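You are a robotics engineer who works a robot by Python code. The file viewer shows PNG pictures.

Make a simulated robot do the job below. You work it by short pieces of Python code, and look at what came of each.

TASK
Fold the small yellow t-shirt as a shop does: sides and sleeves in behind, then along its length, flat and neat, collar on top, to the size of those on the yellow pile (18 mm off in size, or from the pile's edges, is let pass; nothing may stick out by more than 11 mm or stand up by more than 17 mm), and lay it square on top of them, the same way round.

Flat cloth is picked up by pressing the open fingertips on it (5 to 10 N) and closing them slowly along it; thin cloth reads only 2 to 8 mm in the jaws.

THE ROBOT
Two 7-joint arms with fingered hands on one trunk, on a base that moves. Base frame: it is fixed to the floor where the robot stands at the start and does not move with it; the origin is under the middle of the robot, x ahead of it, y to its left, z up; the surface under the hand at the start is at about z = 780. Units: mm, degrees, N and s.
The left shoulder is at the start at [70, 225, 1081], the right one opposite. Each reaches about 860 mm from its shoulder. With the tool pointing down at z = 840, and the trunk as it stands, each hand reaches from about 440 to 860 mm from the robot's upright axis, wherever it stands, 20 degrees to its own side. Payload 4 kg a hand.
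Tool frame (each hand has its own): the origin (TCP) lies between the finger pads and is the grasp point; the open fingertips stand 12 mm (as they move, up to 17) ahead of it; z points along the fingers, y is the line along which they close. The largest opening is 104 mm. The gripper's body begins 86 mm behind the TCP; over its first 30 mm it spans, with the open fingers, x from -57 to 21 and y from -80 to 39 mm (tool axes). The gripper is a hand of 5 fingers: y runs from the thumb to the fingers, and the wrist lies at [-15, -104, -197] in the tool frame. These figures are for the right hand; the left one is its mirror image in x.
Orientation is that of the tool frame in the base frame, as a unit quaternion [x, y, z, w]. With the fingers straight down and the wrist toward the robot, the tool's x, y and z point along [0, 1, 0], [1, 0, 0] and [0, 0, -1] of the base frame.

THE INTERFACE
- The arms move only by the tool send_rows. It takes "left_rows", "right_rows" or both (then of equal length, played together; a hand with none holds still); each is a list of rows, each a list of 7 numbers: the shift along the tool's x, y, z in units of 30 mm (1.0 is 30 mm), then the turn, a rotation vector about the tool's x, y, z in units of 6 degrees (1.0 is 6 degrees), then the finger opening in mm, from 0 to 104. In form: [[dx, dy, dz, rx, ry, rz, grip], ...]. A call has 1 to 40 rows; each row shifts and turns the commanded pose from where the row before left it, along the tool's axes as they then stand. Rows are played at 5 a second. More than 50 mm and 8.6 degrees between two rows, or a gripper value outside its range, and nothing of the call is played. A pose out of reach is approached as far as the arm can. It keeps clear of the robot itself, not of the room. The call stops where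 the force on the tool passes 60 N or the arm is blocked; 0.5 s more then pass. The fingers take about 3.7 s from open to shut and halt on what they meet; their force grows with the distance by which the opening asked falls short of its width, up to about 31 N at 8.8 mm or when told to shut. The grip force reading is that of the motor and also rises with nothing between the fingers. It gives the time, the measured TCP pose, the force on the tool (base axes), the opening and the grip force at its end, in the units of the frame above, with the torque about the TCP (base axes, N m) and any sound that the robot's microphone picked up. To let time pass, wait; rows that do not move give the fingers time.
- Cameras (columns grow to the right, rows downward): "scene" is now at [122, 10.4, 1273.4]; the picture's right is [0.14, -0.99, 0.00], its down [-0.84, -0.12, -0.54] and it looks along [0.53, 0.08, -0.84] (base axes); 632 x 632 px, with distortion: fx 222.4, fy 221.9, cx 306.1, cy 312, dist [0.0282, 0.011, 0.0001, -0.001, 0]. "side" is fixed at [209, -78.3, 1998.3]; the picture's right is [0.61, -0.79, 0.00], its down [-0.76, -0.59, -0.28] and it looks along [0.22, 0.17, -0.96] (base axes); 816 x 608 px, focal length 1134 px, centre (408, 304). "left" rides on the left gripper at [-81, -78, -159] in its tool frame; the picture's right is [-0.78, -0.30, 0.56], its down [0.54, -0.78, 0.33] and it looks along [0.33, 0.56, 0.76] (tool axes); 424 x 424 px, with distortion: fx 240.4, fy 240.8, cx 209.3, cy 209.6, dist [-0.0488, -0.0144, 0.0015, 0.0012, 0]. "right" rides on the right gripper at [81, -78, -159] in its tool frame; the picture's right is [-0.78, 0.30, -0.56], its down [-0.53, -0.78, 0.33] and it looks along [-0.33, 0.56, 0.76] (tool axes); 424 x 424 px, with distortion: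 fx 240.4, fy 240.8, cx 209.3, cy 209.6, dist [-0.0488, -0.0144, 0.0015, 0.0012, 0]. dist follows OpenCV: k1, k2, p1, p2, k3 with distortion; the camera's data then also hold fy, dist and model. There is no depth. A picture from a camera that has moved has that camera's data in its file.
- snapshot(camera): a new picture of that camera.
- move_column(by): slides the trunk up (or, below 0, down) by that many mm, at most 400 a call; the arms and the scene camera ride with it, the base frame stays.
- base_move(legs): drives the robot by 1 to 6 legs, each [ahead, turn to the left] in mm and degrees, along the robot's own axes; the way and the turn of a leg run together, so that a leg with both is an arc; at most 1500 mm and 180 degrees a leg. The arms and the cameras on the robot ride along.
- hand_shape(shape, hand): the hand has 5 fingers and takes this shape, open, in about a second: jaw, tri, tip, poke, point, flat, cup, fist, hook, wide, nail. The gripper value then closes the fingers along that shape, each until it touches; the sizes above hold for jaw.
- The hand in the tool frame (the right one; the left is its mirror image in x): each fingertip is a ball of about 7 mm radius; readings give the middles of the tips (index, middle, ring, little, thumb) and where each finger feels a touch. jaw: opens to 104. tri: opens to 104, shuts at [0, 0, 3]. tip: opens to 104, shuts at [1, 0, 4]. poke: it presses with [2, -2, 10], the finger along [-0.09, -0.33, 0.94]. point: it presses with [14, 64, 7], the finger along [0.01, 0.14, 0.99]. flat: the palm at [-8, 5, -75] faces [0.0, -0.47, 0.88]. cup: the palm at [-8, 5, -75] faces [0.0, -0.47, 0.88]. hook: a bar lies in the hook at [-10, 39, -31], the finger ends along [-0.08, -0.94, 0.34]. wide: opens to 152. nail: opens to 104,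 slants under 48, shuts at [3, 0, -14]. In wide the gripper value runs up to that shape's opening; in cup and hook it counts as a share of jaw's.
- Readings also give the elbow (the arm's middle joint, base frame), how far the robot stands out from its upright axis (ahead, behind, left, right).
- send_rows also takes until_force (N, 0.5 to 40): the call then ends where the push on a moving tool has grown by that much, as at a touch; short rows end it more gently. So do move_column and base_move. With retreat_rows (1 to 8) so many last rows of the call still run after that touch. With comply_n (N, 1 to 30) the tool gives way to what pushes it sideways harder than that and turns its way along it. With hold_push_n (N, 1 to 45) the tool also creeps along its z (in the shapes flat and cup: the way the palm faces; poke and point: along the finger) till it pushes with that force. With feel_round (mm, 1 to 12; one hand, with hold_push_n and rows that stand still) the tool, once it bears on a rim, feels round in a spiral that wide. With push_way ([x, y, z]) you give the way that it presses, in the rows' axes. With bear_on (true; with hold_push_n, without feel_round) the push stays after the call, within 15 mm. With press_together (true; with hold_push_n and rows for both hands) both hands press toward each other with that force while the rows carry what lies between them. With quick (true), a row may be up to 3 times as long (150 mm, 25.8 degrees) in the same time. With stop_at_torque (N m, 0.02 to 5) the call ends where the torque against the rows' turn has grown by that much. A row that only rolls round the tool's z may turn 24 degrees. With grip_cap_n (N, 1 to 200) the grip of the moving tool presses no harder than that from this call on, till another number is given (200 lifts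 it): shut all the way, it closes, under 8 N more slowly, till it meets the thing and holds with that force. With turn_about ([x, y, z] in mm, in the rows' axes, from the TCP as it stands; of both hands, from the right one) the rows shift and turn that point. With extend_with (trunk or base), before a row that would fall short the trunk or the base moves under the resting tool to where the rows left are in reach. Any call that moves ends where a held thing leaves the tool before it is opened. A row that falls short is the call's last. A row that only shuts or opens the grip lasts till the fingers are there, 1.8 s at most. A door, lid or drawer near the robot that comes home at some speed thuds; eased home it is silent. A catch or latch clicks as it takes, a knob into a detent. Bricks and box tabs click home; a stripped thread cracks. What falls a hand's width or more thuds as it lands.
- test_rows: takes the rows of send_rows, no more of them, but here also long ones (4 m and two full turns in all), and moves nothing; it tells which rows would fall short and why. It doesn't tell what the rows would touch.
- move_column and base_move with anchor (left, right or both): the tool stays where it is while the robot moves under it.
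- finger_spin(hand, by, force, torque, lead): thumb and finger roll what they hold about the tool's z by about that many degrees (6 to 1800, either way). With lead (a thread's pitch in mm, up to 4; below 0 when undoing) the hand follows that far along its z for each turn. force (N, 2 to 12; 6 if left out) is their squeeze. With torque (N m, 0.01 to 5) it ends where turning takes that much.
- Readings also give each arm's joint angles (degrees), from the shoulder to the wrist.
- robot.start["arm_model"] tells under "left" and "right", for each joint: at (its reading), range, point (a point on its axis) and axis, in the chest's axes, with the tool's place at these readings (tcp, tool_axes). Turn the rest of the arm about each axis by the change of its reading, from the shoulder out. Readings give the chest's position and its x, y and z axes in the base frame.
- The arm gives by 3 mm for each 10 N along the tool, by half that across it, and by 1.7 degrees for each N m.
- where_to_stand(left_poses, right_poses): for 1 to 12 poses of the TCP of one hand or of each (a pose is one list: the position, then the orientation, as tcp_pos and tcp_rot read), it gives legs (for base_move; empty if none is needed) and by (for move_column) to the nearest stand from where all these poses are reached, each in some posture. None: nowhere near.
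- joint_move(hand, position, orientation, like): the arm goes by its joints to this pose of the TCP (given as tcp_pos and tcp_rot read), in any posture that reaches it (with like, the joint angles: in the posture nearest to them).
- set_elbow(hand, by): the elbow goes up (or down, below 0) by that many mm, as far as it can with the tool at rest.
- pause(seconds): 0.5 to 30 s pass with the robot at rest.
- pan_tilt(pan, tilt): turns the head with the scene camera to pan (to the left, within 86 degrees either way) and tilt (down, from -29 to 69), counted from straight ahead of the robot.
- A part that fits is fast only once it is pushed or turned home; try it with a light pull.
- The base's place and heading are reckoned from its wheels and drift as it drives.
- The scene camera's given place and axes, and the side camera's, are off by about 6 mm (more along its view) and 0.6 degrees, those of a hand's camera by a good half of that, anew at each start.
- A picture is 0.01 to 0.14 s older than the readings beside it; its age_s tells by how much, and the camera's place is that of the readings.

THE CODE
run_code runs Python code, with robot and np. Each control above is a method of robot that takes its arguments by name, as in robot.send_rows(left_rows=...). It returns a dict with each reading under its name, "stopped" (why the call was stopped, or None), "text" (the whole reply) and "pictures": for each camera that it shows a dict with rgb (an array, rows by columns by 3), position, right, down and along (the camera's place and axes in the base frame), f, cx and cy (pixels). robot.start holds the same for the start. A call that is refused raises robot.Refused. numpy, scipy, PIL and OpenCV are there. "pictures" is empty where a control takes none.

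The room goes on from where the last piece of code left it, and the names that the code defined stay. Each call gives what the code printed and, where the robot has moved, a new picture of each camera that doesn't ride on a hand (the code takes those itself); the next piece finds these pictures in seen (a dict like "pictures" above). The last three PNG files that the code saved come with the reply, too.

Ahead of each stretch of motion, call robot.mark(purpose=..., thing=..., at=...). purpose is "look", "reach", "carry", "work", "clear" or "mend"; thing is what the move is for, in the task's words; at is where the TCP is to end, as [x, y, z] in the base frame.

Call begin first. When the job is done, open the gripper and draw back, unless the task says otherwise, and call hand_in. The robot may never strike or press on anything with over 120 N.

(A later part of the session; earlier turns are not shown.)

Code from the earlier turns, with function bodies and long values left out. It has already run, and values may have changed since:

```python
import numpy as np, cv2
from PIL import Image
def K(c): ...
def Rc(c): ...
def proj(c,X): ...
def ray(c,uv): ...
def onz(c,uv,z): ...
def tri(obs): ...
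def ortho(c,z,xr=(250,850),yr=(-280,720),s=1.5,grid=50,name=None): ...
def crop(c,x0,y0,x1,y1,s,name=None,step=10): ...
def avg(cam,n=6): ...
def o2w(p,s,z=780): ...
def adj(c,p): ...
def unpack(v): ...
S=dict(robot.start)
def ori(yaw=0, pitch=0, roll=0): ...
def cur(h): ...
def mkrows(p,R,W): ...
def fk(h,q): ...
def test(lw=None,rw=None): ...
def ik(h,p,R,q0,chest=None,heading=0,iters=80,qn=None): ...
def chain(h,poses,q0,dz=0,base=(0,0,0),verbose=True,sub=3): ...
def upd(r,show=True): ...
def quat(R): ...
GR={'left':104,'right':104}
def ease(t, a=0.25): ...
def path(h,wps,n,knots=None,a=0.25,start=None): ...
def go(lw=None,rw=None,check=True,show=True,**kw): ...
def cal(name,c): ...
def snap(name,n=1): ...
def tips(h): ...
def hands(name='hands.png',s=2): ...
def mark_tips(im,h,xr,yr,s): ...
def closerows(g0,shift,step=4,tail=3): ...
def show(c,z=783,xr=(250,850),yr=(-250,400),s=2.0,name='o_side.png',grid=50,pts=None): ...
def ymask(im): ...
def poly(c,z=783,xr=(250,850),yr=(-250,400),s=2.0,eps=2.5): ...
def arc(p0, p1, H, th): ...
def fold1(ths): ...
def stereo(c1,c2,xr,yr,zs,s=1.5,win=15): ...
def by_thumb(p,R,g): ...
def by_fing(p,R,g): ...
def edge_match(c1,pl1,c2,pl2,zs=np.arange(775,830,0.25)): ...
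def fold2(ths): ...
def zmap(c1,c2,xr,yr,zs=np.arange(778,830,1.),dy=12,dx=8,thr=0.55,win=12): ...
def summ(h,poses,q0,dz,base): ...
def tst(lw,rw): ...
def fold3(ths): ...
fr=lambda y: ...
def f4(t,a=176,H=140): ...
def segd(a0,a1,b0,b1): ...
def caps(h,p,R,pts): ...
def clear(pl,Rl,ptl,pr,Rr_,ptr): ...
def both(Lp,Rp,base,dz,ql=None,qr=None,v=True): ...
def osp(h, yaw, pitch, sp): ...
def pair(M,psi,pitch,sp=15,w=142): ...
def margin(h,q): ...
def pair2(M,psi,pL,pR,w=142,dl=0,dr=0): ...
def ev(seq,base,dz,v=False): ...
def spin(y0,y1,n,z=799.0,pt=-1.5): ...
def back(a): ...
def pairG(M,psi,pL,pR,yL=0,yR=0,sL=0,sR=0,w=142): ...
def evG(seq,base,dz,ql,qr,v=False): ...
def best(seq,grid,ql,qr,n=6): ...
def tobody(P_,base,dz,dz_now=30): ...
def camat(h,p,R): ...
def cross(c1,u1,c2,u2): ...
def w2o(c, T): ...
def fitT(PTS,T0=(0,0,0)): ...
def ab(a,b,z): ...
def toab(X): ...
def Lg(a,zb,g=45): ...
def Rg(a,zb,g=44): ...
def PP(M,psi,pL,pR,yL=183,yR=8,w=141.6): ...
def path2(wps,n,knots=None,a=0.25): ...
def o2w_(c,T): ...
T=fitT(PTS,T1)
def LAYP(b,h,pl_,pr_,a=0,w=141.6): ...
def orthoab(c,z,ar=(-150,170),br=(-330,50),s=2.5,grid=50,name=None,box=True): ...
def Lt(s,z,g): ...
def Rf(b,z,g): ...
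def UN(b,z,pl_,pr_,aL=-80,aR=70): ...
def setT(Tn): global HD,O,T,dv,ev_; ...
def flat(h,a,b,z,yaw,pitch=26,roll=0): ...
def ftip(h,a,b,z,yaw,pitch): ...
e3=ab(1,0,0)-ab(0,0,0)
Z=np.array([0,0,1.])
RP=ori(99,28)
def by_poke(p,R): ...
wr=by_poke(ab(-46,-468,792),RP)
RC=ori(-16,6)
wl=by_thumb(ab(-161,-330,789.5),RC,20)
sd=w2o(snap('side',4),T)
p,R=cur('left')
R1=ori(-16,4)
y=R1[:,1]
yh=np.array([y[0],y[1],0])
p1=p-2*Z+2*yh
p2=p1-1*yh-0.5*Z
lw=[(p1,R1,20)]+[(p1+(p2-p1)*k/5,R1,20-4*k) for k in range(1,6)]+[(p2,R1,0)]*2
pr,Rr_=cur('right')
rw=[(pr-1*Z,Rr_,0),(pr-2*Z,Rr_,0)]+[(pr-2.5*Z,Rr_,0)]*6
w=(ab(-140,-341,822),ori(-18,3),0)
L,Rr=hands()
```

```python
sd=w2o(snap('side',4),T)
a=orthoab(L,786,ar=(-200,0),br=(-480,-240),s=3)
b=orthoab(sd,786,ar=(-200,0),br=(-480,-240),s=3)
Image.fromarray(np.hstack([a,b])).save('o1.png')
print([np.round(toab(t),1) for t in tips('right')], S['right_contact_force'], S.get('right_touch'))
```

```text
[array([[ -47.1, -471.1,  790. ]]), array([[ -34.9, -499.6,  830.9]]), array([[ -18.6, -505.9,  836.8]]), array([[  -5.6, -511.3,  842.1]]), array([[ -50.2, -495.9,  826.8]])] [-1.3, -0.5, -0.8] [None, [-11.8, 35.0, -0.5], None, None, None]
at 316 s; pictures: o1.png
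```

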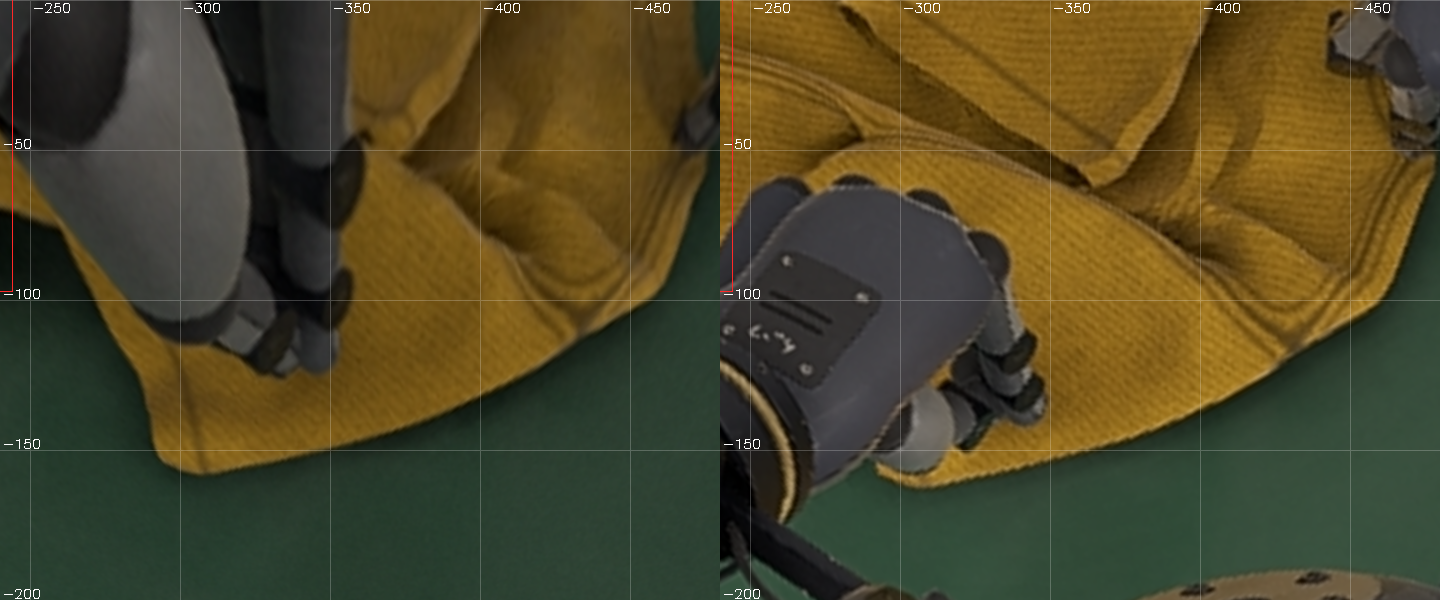

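```python
R1=ori(-18,1)
w=by_thumb(ab(-152,-319,795),R1,30)
robot.mark(purpose='mend',thing='near sleeve of the yellow t-shirt',at=[float(x) for x in w[0]])
hv=(w[0]+18*Z,R1,30)
lw=path('left',[hv],5)+path('left',[w],4,start=hv[:2]); lw=[(a,b,g if i<5 else 30) for i,(a,b,g) in enumerate(lw)]
go(lw=lw)
r=upd(robot.send_rows(left_rows=[[0,0,0,0,0,0,30]]*3+closerows(30,13),hold_push_n=7,grip_cap_n=15)); GR['left']=0
print(S['left_fingertips'])
L,Rr=hands()
```

```text
t 318.4 stopped: None chest [203.4, 327.3, 1184.8]
   left [511.0, 342.8, 798.8] [-0.2, -0.2, 1.0] 30.5 0.1 [63.9, 13.8, -112.3, 126.8, 14.3, -84.5, 92.0]
   right [619.2, 212.5, 791.6] [-1.3, 0.0, -0.3] 0.0 0.1 [27.4, 69.3, -63.2, 100.3, 143.6, -46.7, -105.2]
t 321.7 stopped: None chest [202.8, 327.4, 1184.8]
   left [523.9, 337.6, 792.3] [-0.1, -0.7, 7.6] 7.8 15.3 [63.6, 13.1, -111.7, 123.8, 14.4, -82.4, 90.9]
   right [618.8, 212.5, 791.7] [-1.3, -0.2, -0.7] 0.0 0.0 [27.4, 69.3, -63.2, 100.2, 143.6, -46.7, -105.2]
[[-6.0, 9.6, 4.3], [9.5, 7.6, 1.2], [27.1, 6.4, 0.3], [42.3, 7.7, -11.1], [-2.8, -2.2, 0.7]]
at 322 s; pictures: scene, side, hands.png
```

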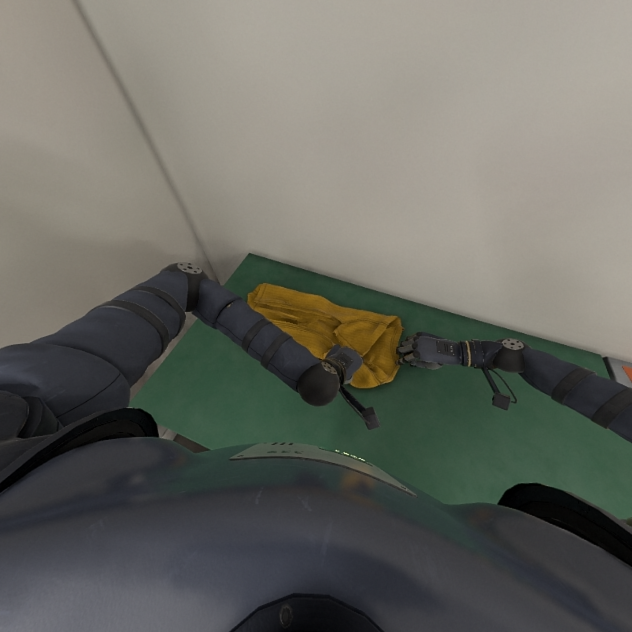

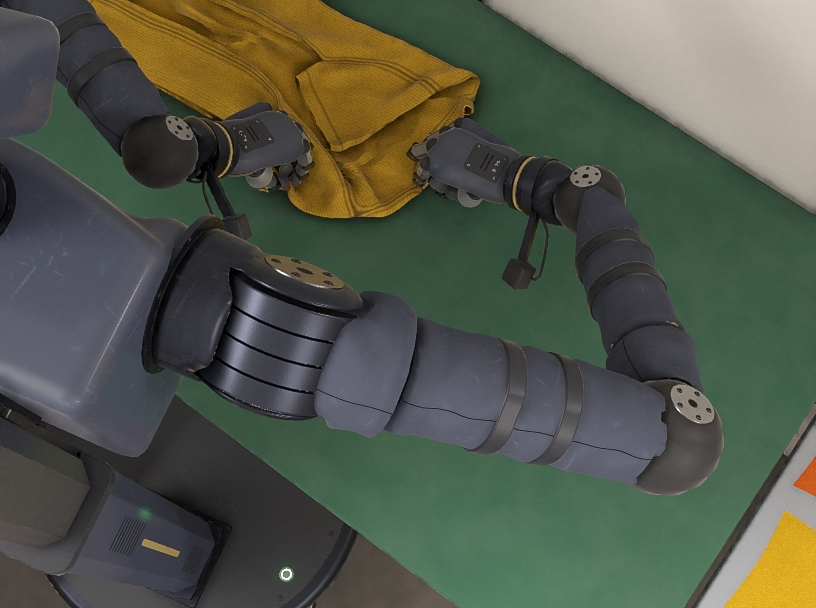

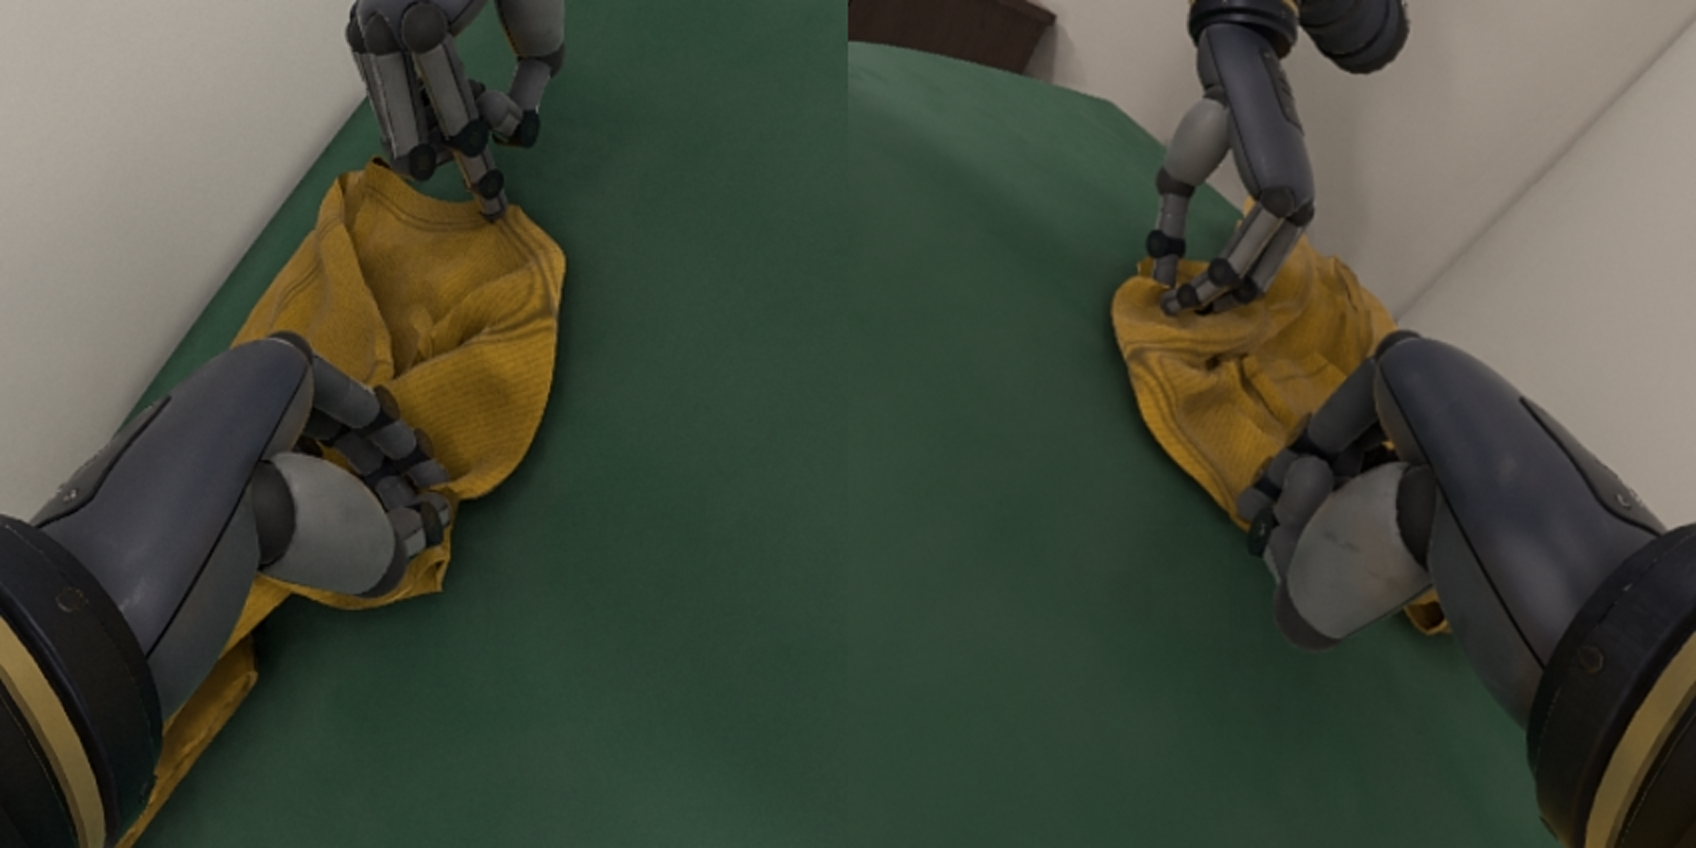

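```python
pr,Rr_=cur('right')
wl=[(ab(-128,-338,822),ori(-19,1),0),(ab(-108,-348,862),ori(-22,0),0),(ab(-62,-360,880),ori(-27,0),0)]
lw=path('left',wl,12)
rw=path('right',[(pr-3.5*Z,Rr_,0),(pr-4*Z-4*e3,Rr_,0),(pr-4*Z-13*e3,Rr_,0)],12,knots=[0,0.25,0.5,1])
robot.mark(purpose='work',thing='near sleeve of the yellow t-shirt',at=[float(x) for x in wl[-1][0]])
go(lw=lw,rw=rw)
L,Rr=hands()
sd=w2o(snap('side',4),T)
orthoab(sd,787,ar=(-200,130),br=(-520,-200),s=3,name='o1.png')
print([np.round(toab(t),1) for t in tips('right')][0])
```

```text
t 324.6 stopped: None chest [203.2, 327.5, 1184.3]
   left [585.0, 323.6, 877.0] [-2.2, 0.6, 2.8] 7.0 14.7 [75.7, 13.2, -99.5, 120.7, 36.2, -74.3, 74.3]
   right [606.6, 210.9, 789.8] [0.0, 0.8, 3.3] 0.0 0.1 [25.3, 70.5, -62.8, 102.2, 144.2, -45.4, -106.6]
[[ -58.7 -472.9  787.6]]
at 326 s; pictures: scene, side, hands.png, o1.png
```

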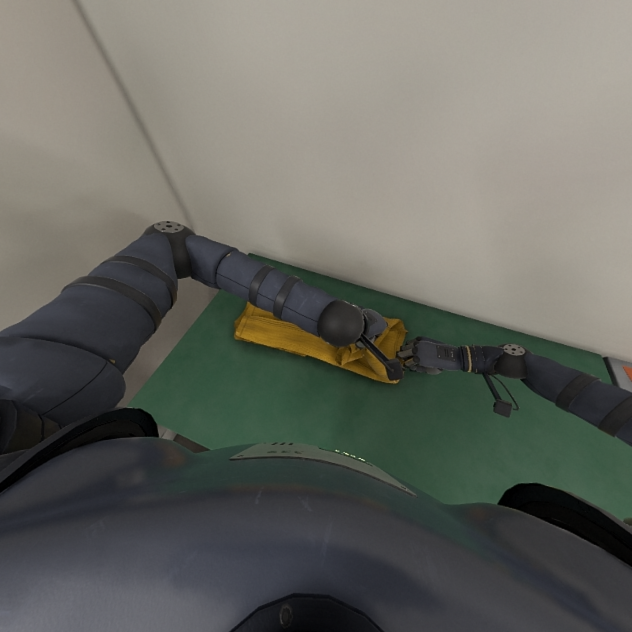

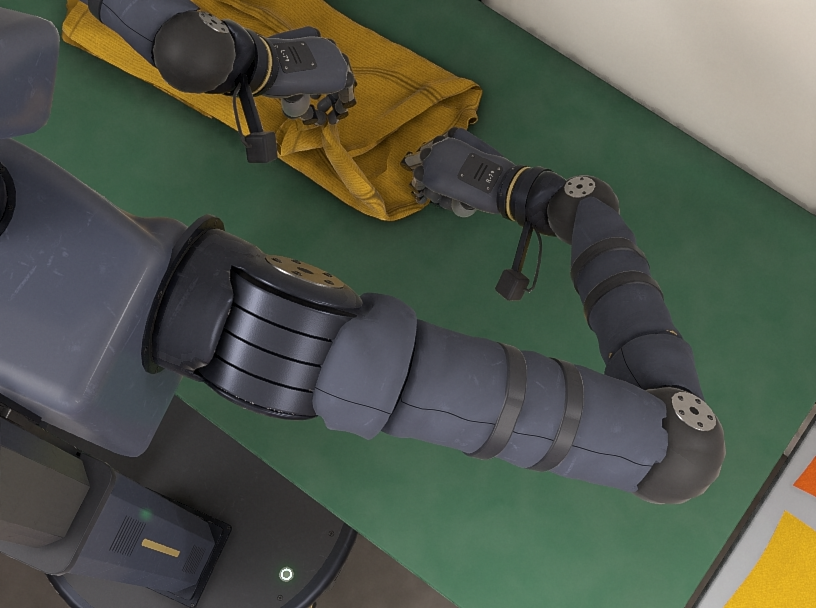

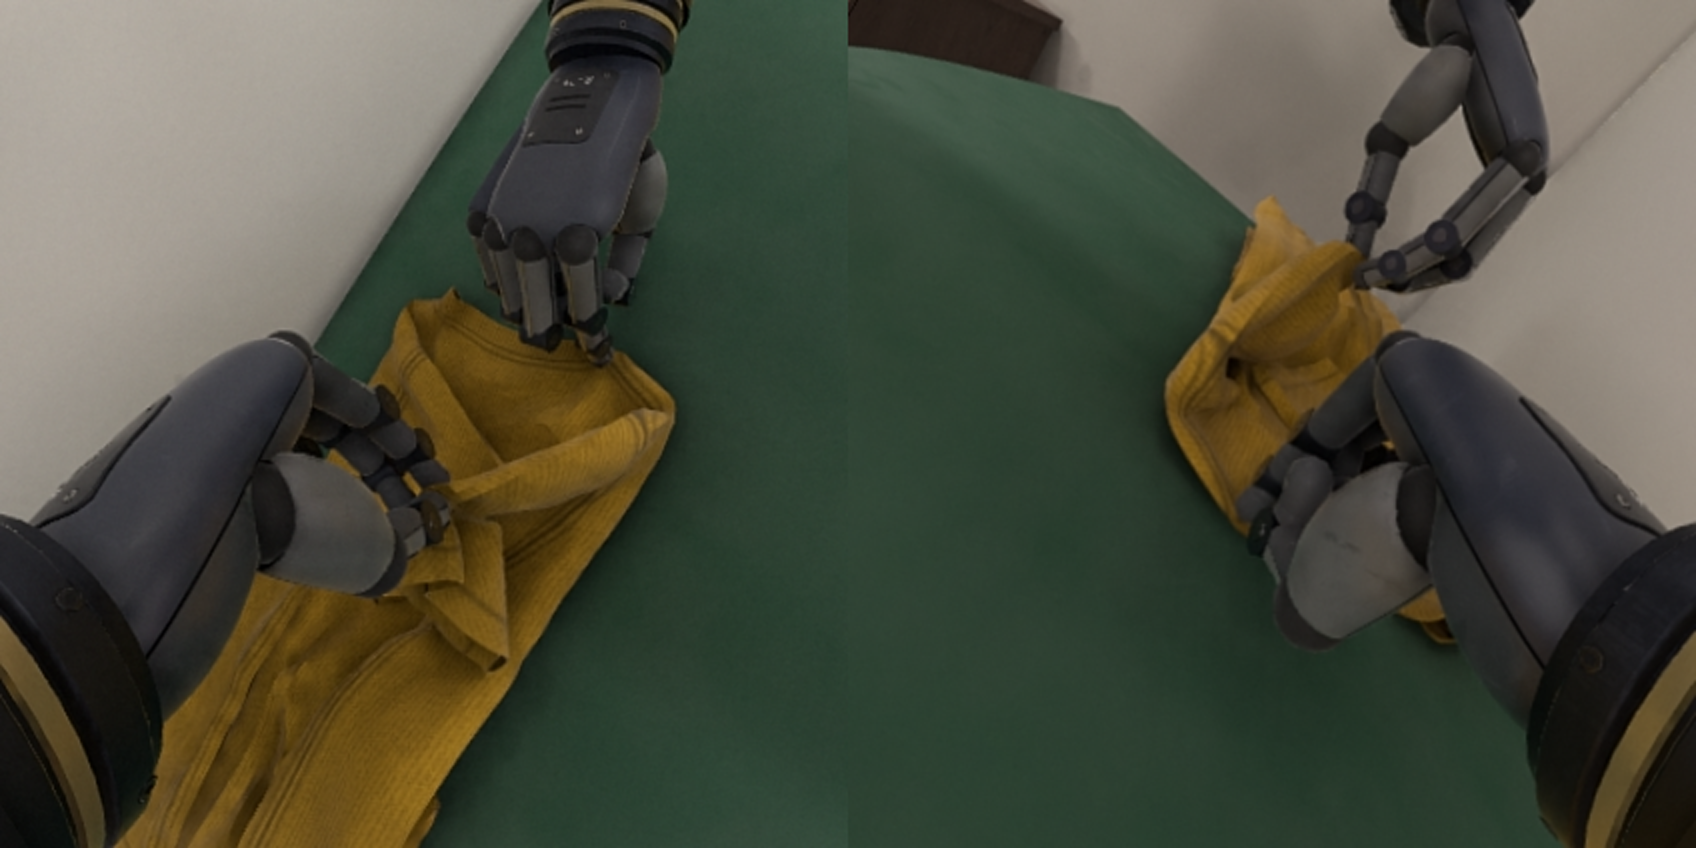

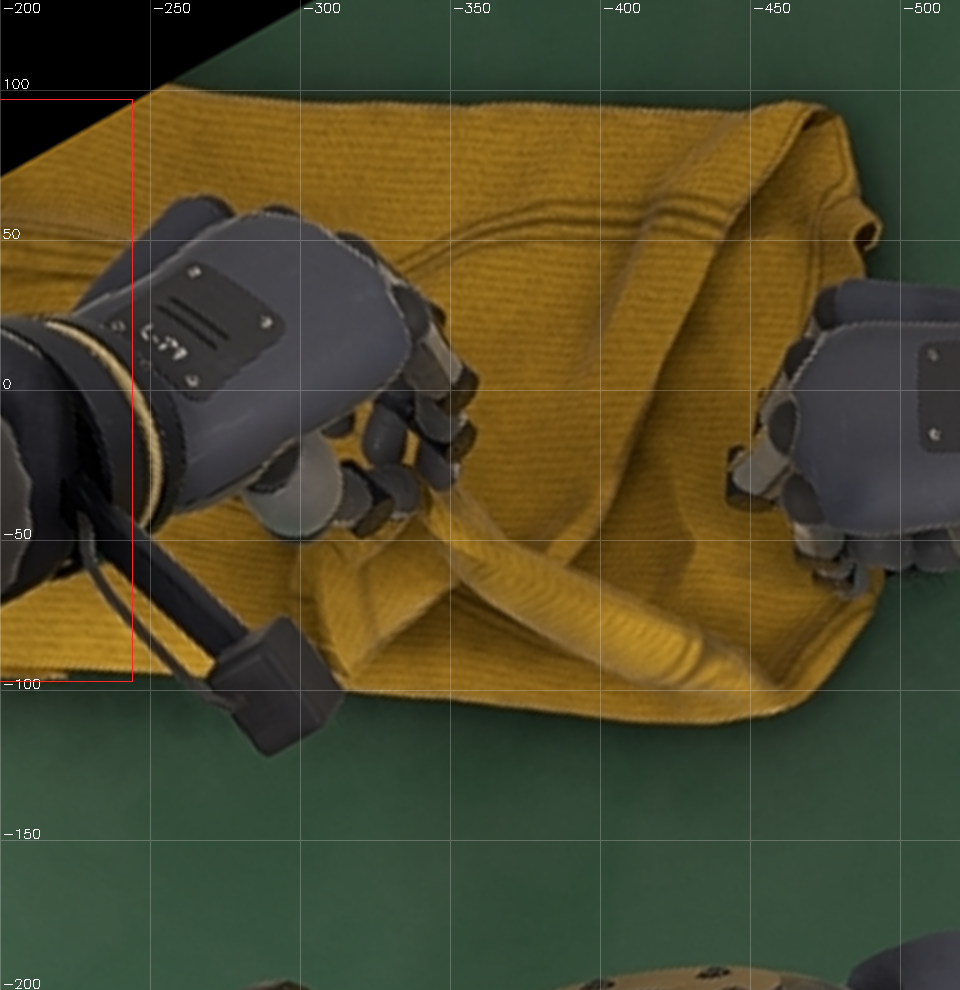

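```python
wl=[(ab(-15,-368,850),ori(-34,0),0),(ab(18,-377,808),ori(-42,4),0)]
robot.mark(purpose='work',thing='near sleeve of the yellow t-shirt',at=[float(x) for x in wl[-1][0]])
go(lw=path('left',wl,10))
L,Rr=hands()
sd=w2o(snap('side',4),T)
orthoab(sd,790,ar=(-200,130),br=(-520,-200),s=3,name='o1.png')
```

```text
t 328.3 stopped: None chest [202.9, 327.2, 1185.3]
   left [665.2, 317.9, 807.8] [-0.2, 0.3, 2.4] 6.8 15.1 [72.4, 13.7, -104.3, 99.5, 37.6, -44.6, 51.8]
   right [606.3, 209.8, 790.5] [-0.3, -1.3, 4.5] 0.0 0.0 [25.3, 70.6, -62.8, 102.2, 144.2, -45.4, -106.6]
at 328 s; pictures: scene, side, hands.png, o1.png
```

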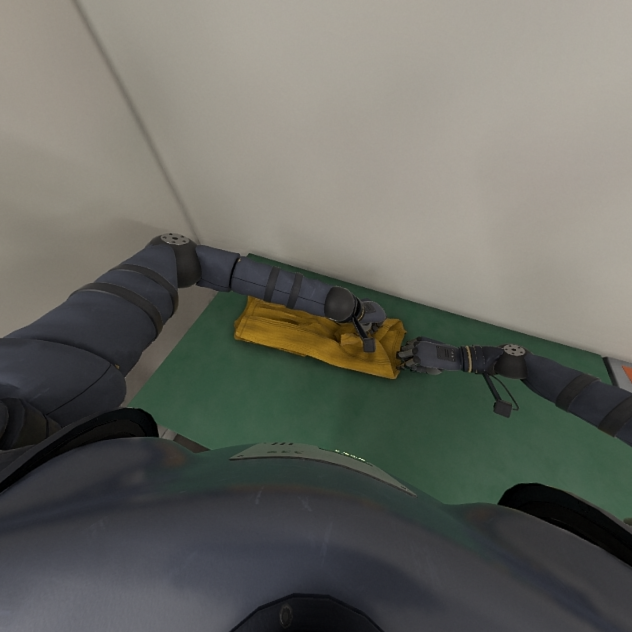

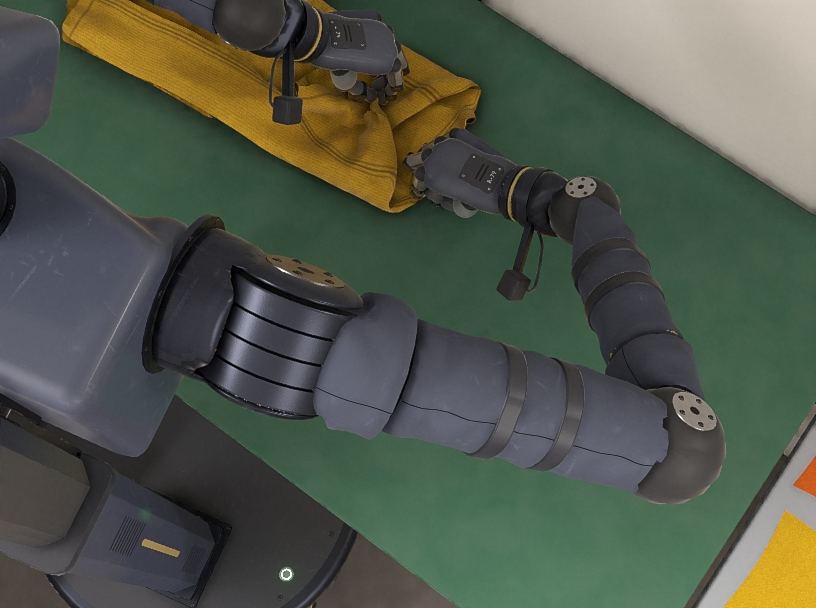

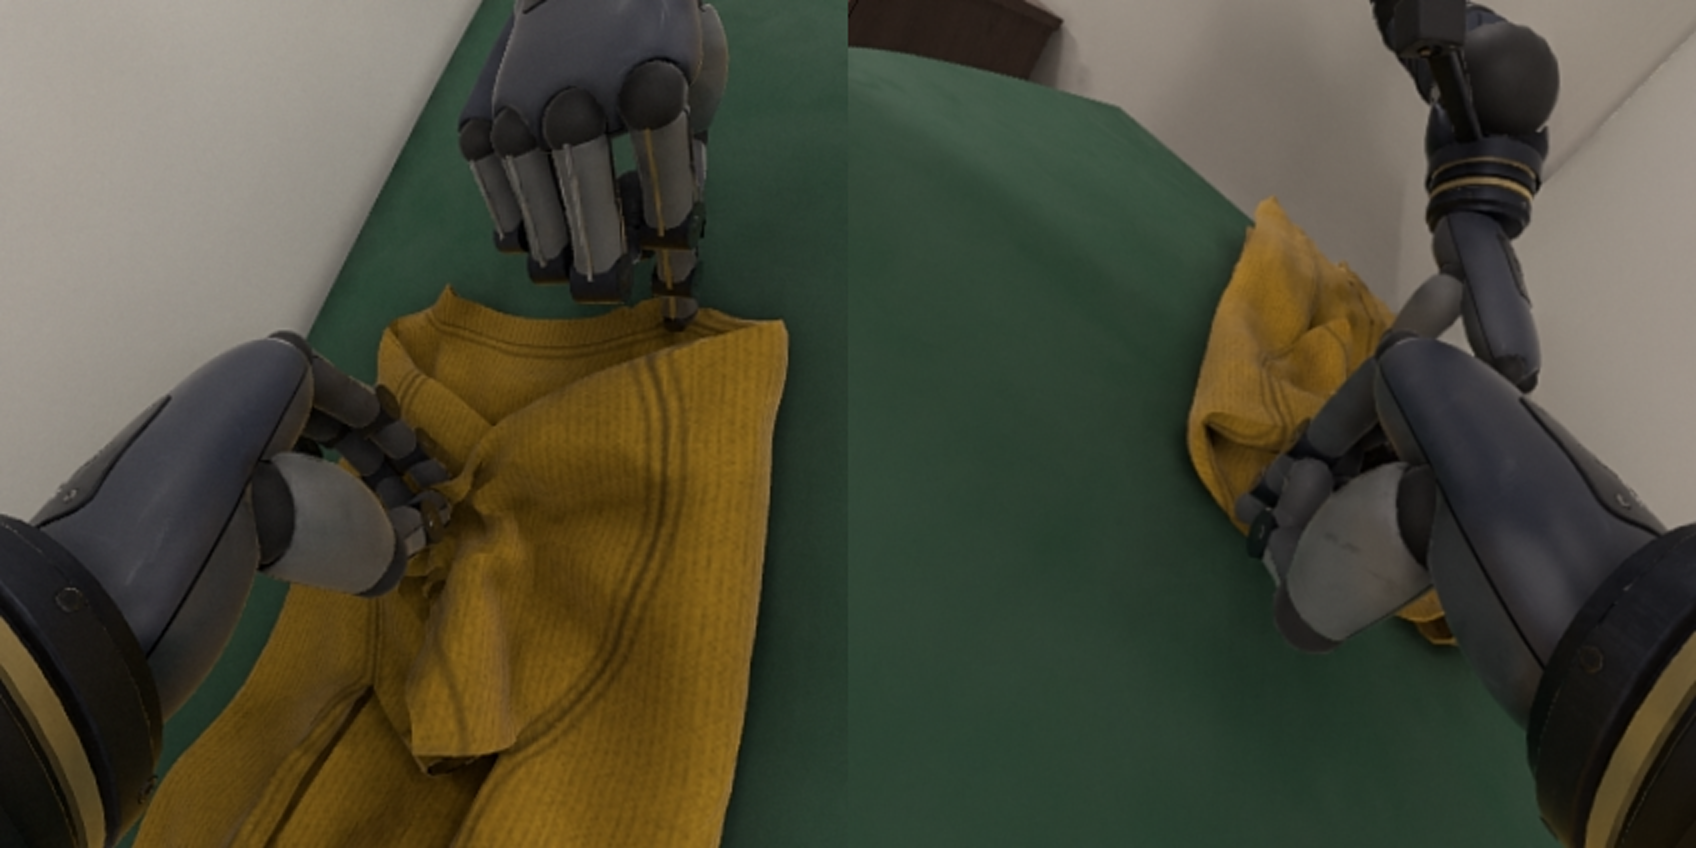

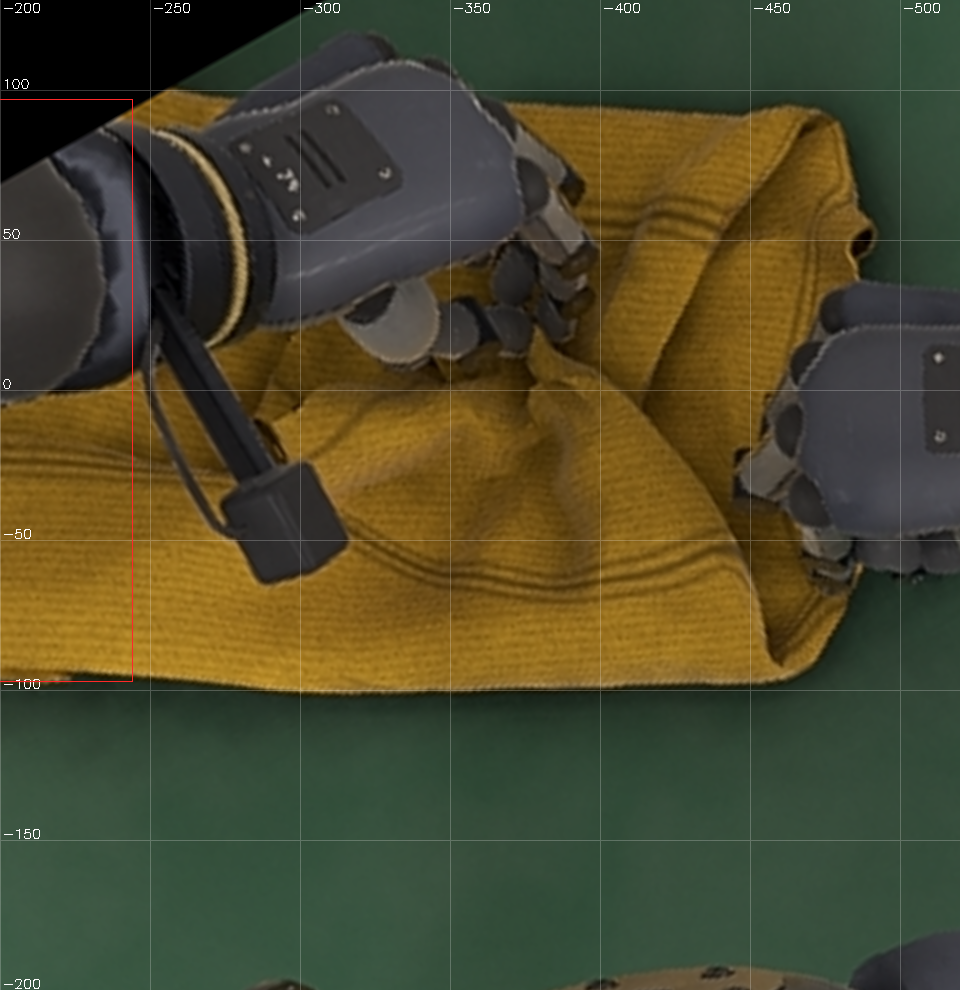

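```python
th=tips('left')[4]; print(np.round(toab(th)))
lw=[by_thumb(th+np.array([0,0,-1.*k]),ori(-42+2*k,4+2.5*k),g) for k,g in enumerate([10,15,20,25,30,35],1)]
lw+=[lw[-1]]
robot.mark(purpose='work',thing='near sleeve of the yellow t-shirt',at=[float(x) for x in lw[-1][0]])
go(lw=lw)
L,Rr=hands()
sd=w2o(snap('side',4),T)
orthoab(sd,795,ar=(-130,130),br=(-520,-200),s=3.5,name='o1.png')
crop(L,140,170,340,400,4.5,'l.png',20)
print([np.round(toab(t)) for t in tips('left')])
```

```text
[[  13. -377.  807.]]
t 330.0 stopped: None chest [203.0, 327.3, 1185.3]
   left [681.6, 306.5, 812.2] [-2.2, 0.3, 0.2] 35.1 0.0 [57.9, 15.8, -96.6, 103.1, 4.8, -51.2, 69.1]
   right [606.2, 209.8, 790.0] [-0.6, -1.0, 3.7] 0.0 0.1 [25.2, 70.6, -62.8, 102.1, 144.3, -45.4, -106.7]
[array([[  47., -410.,  816.]]), array([[  57., -398.,  817.]]), array([[  67., -385.,  821.]]), array([[  76., -371.,  832.]]), array([[  14., -376.,  800.]])]
at 330 s; pictures: scene, side, hands.png, o1.png, l.png
```

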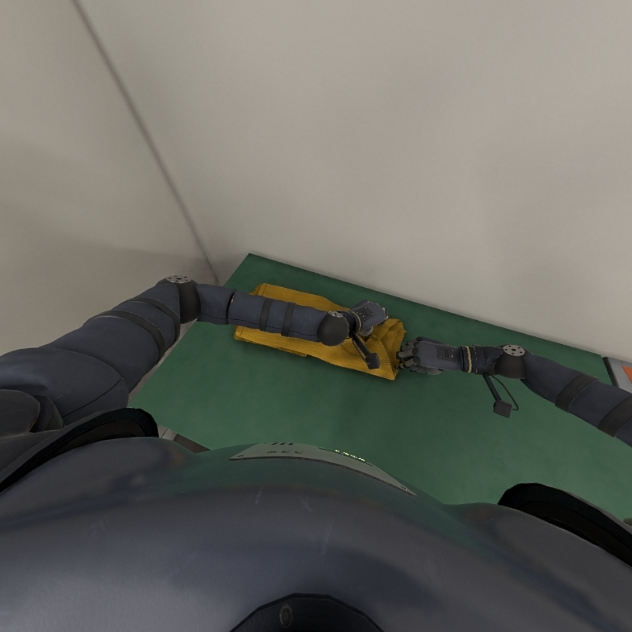

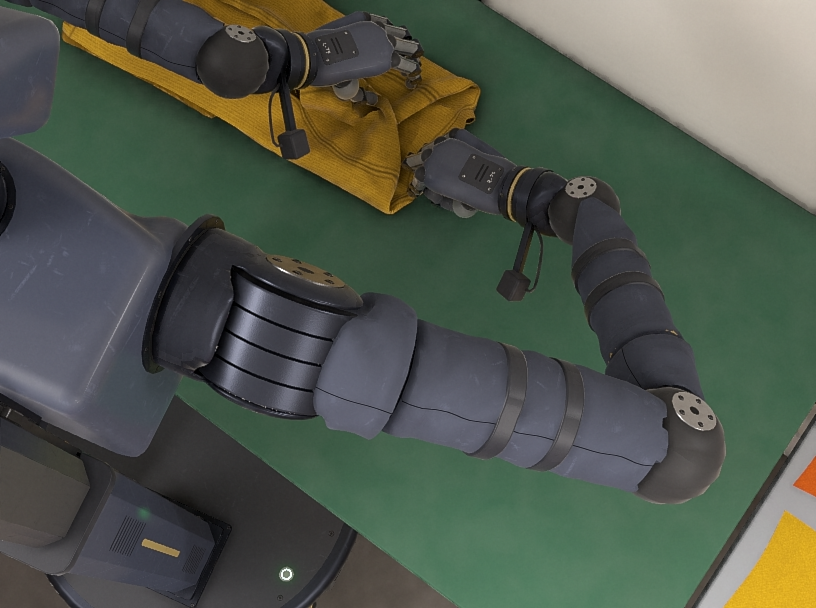

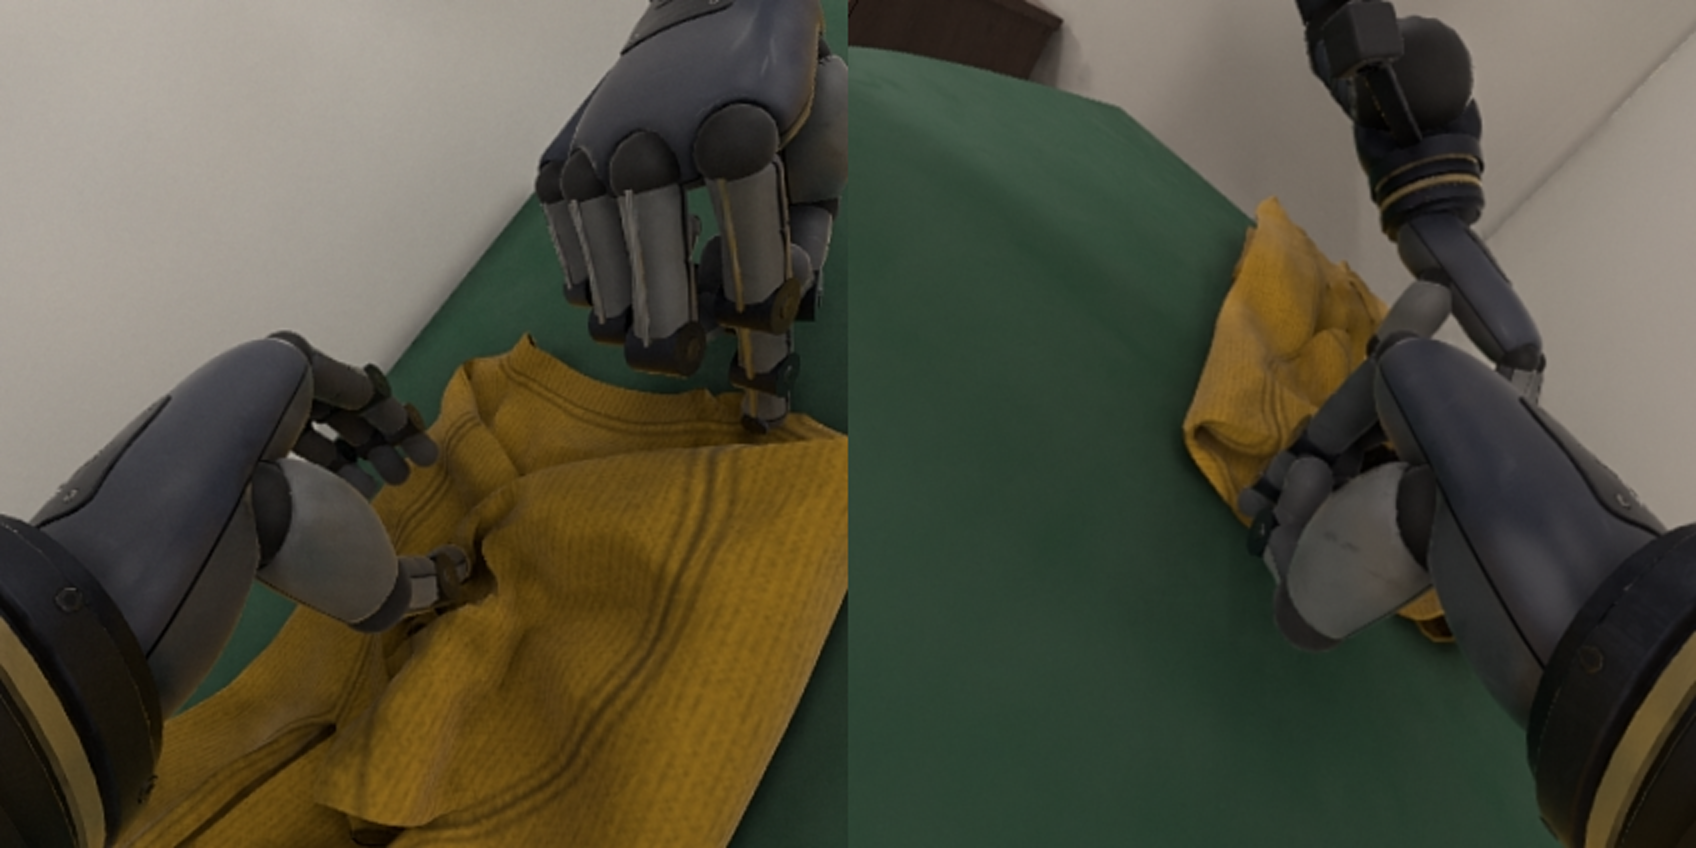

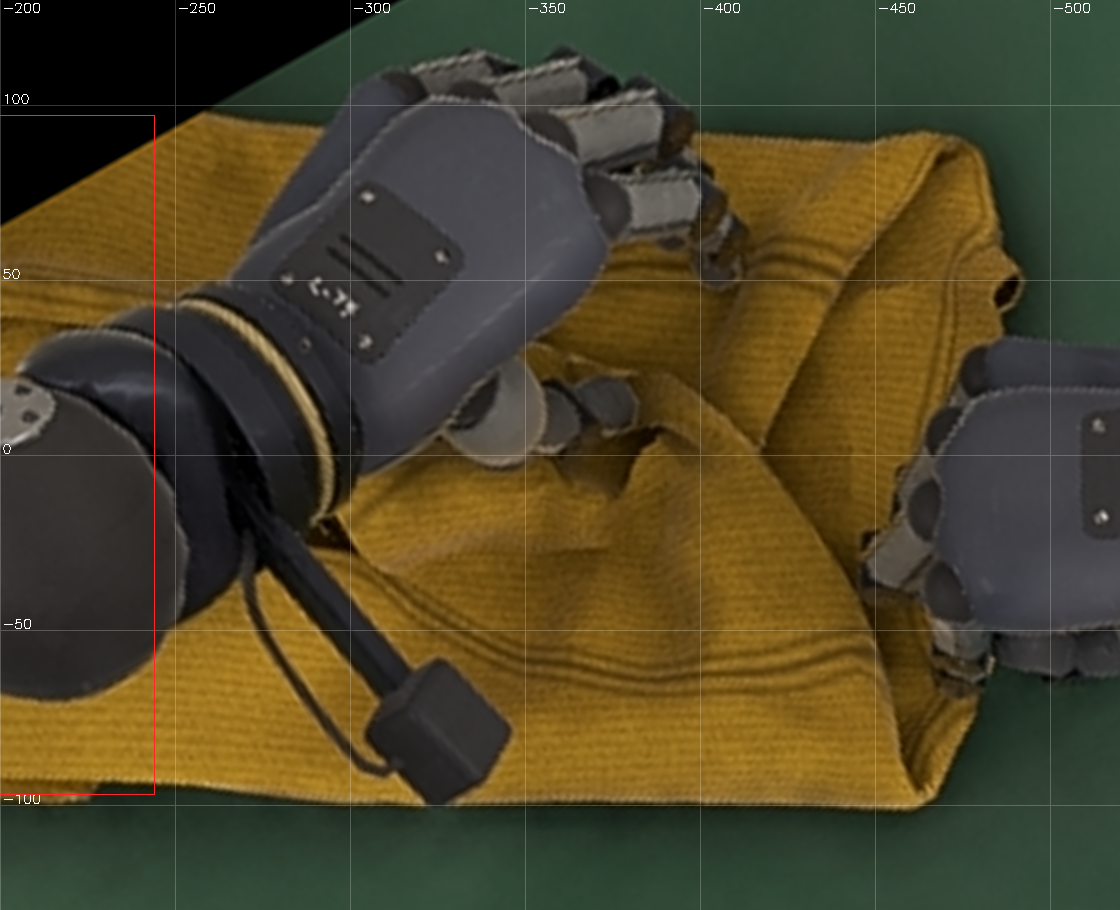

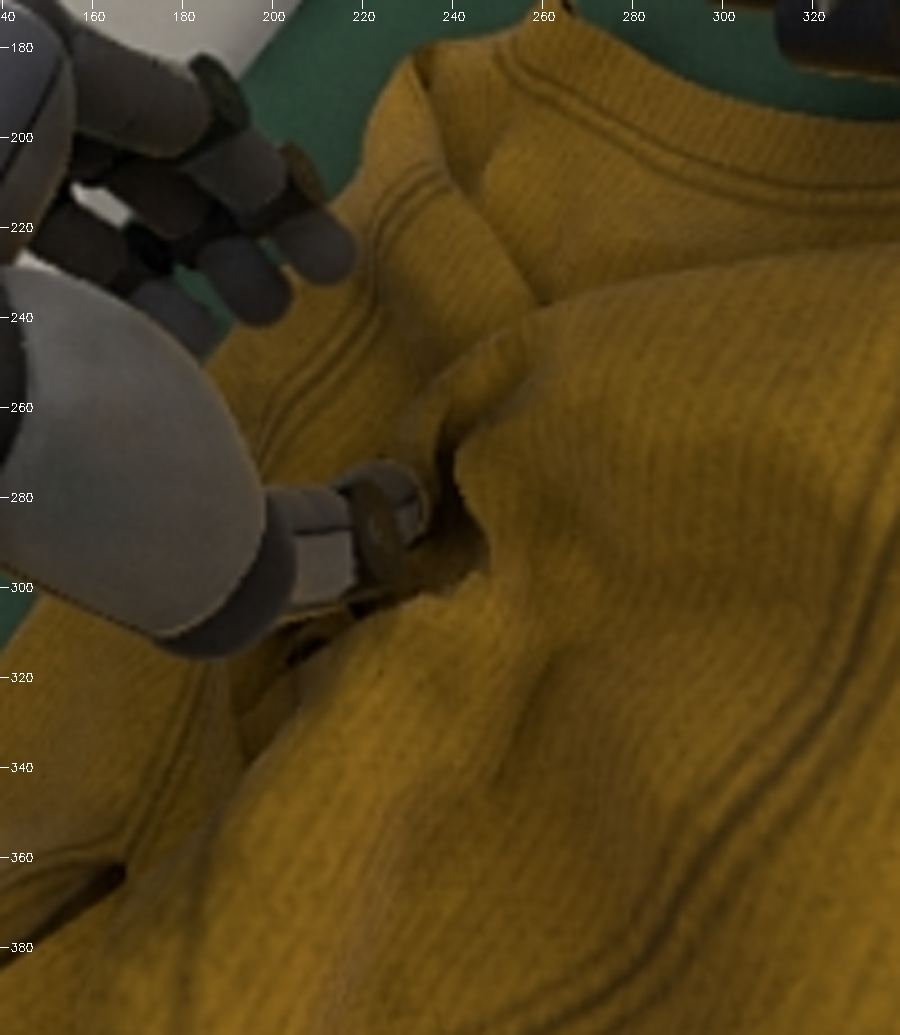

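```python
R1=ori(-26,20)
w1=by_thumb(ab(18,-375,797.5),ori(-29,19),35); w2=by_thumb(ab(48,-372,797.5),R1,35)
robot.mark(purpose='work',thing='near sleeve of the yellow t-shirt',at=[float(x) for x in w2[0]])
go(lw=path('left',[w1,w2],8))
L,Rr=hands()
sd=w2o(snap('side',4),T)
orthoab(sd,795,ar=(-130,130),br=(-520,-200),s=3.5,name='o1.png')
print([np.round(toab(t)) for t in tips('left')])
```

```text
t 332.0 stopped: None chest [203.0, 327.5, 1184.4]
   left [715.3, 317.0, 809.3] [-3.7, -0.6, 0.4] 35.4 0.0 [58.4, 14.4, -95.2, 97.8, 4.9, -50.5, 70.7]
   right [606.0, 210.9, 790.2] [-0.8, 1.6, 3.8] 0.0 0.0 [25.3, 70.6, -62.8, 102.3, 144.3, -45.4, -106.6]
[array([[  84., -404.,  814.]]), array([[  93., -390.,  814.]]), array([[ 101., -377.,  818.]]), array([[ 109., -362.,  829.]]), array([[  47., -372.,  798.]])]
at 332 s; pictures: scene, side, hands.png, o1.png
```

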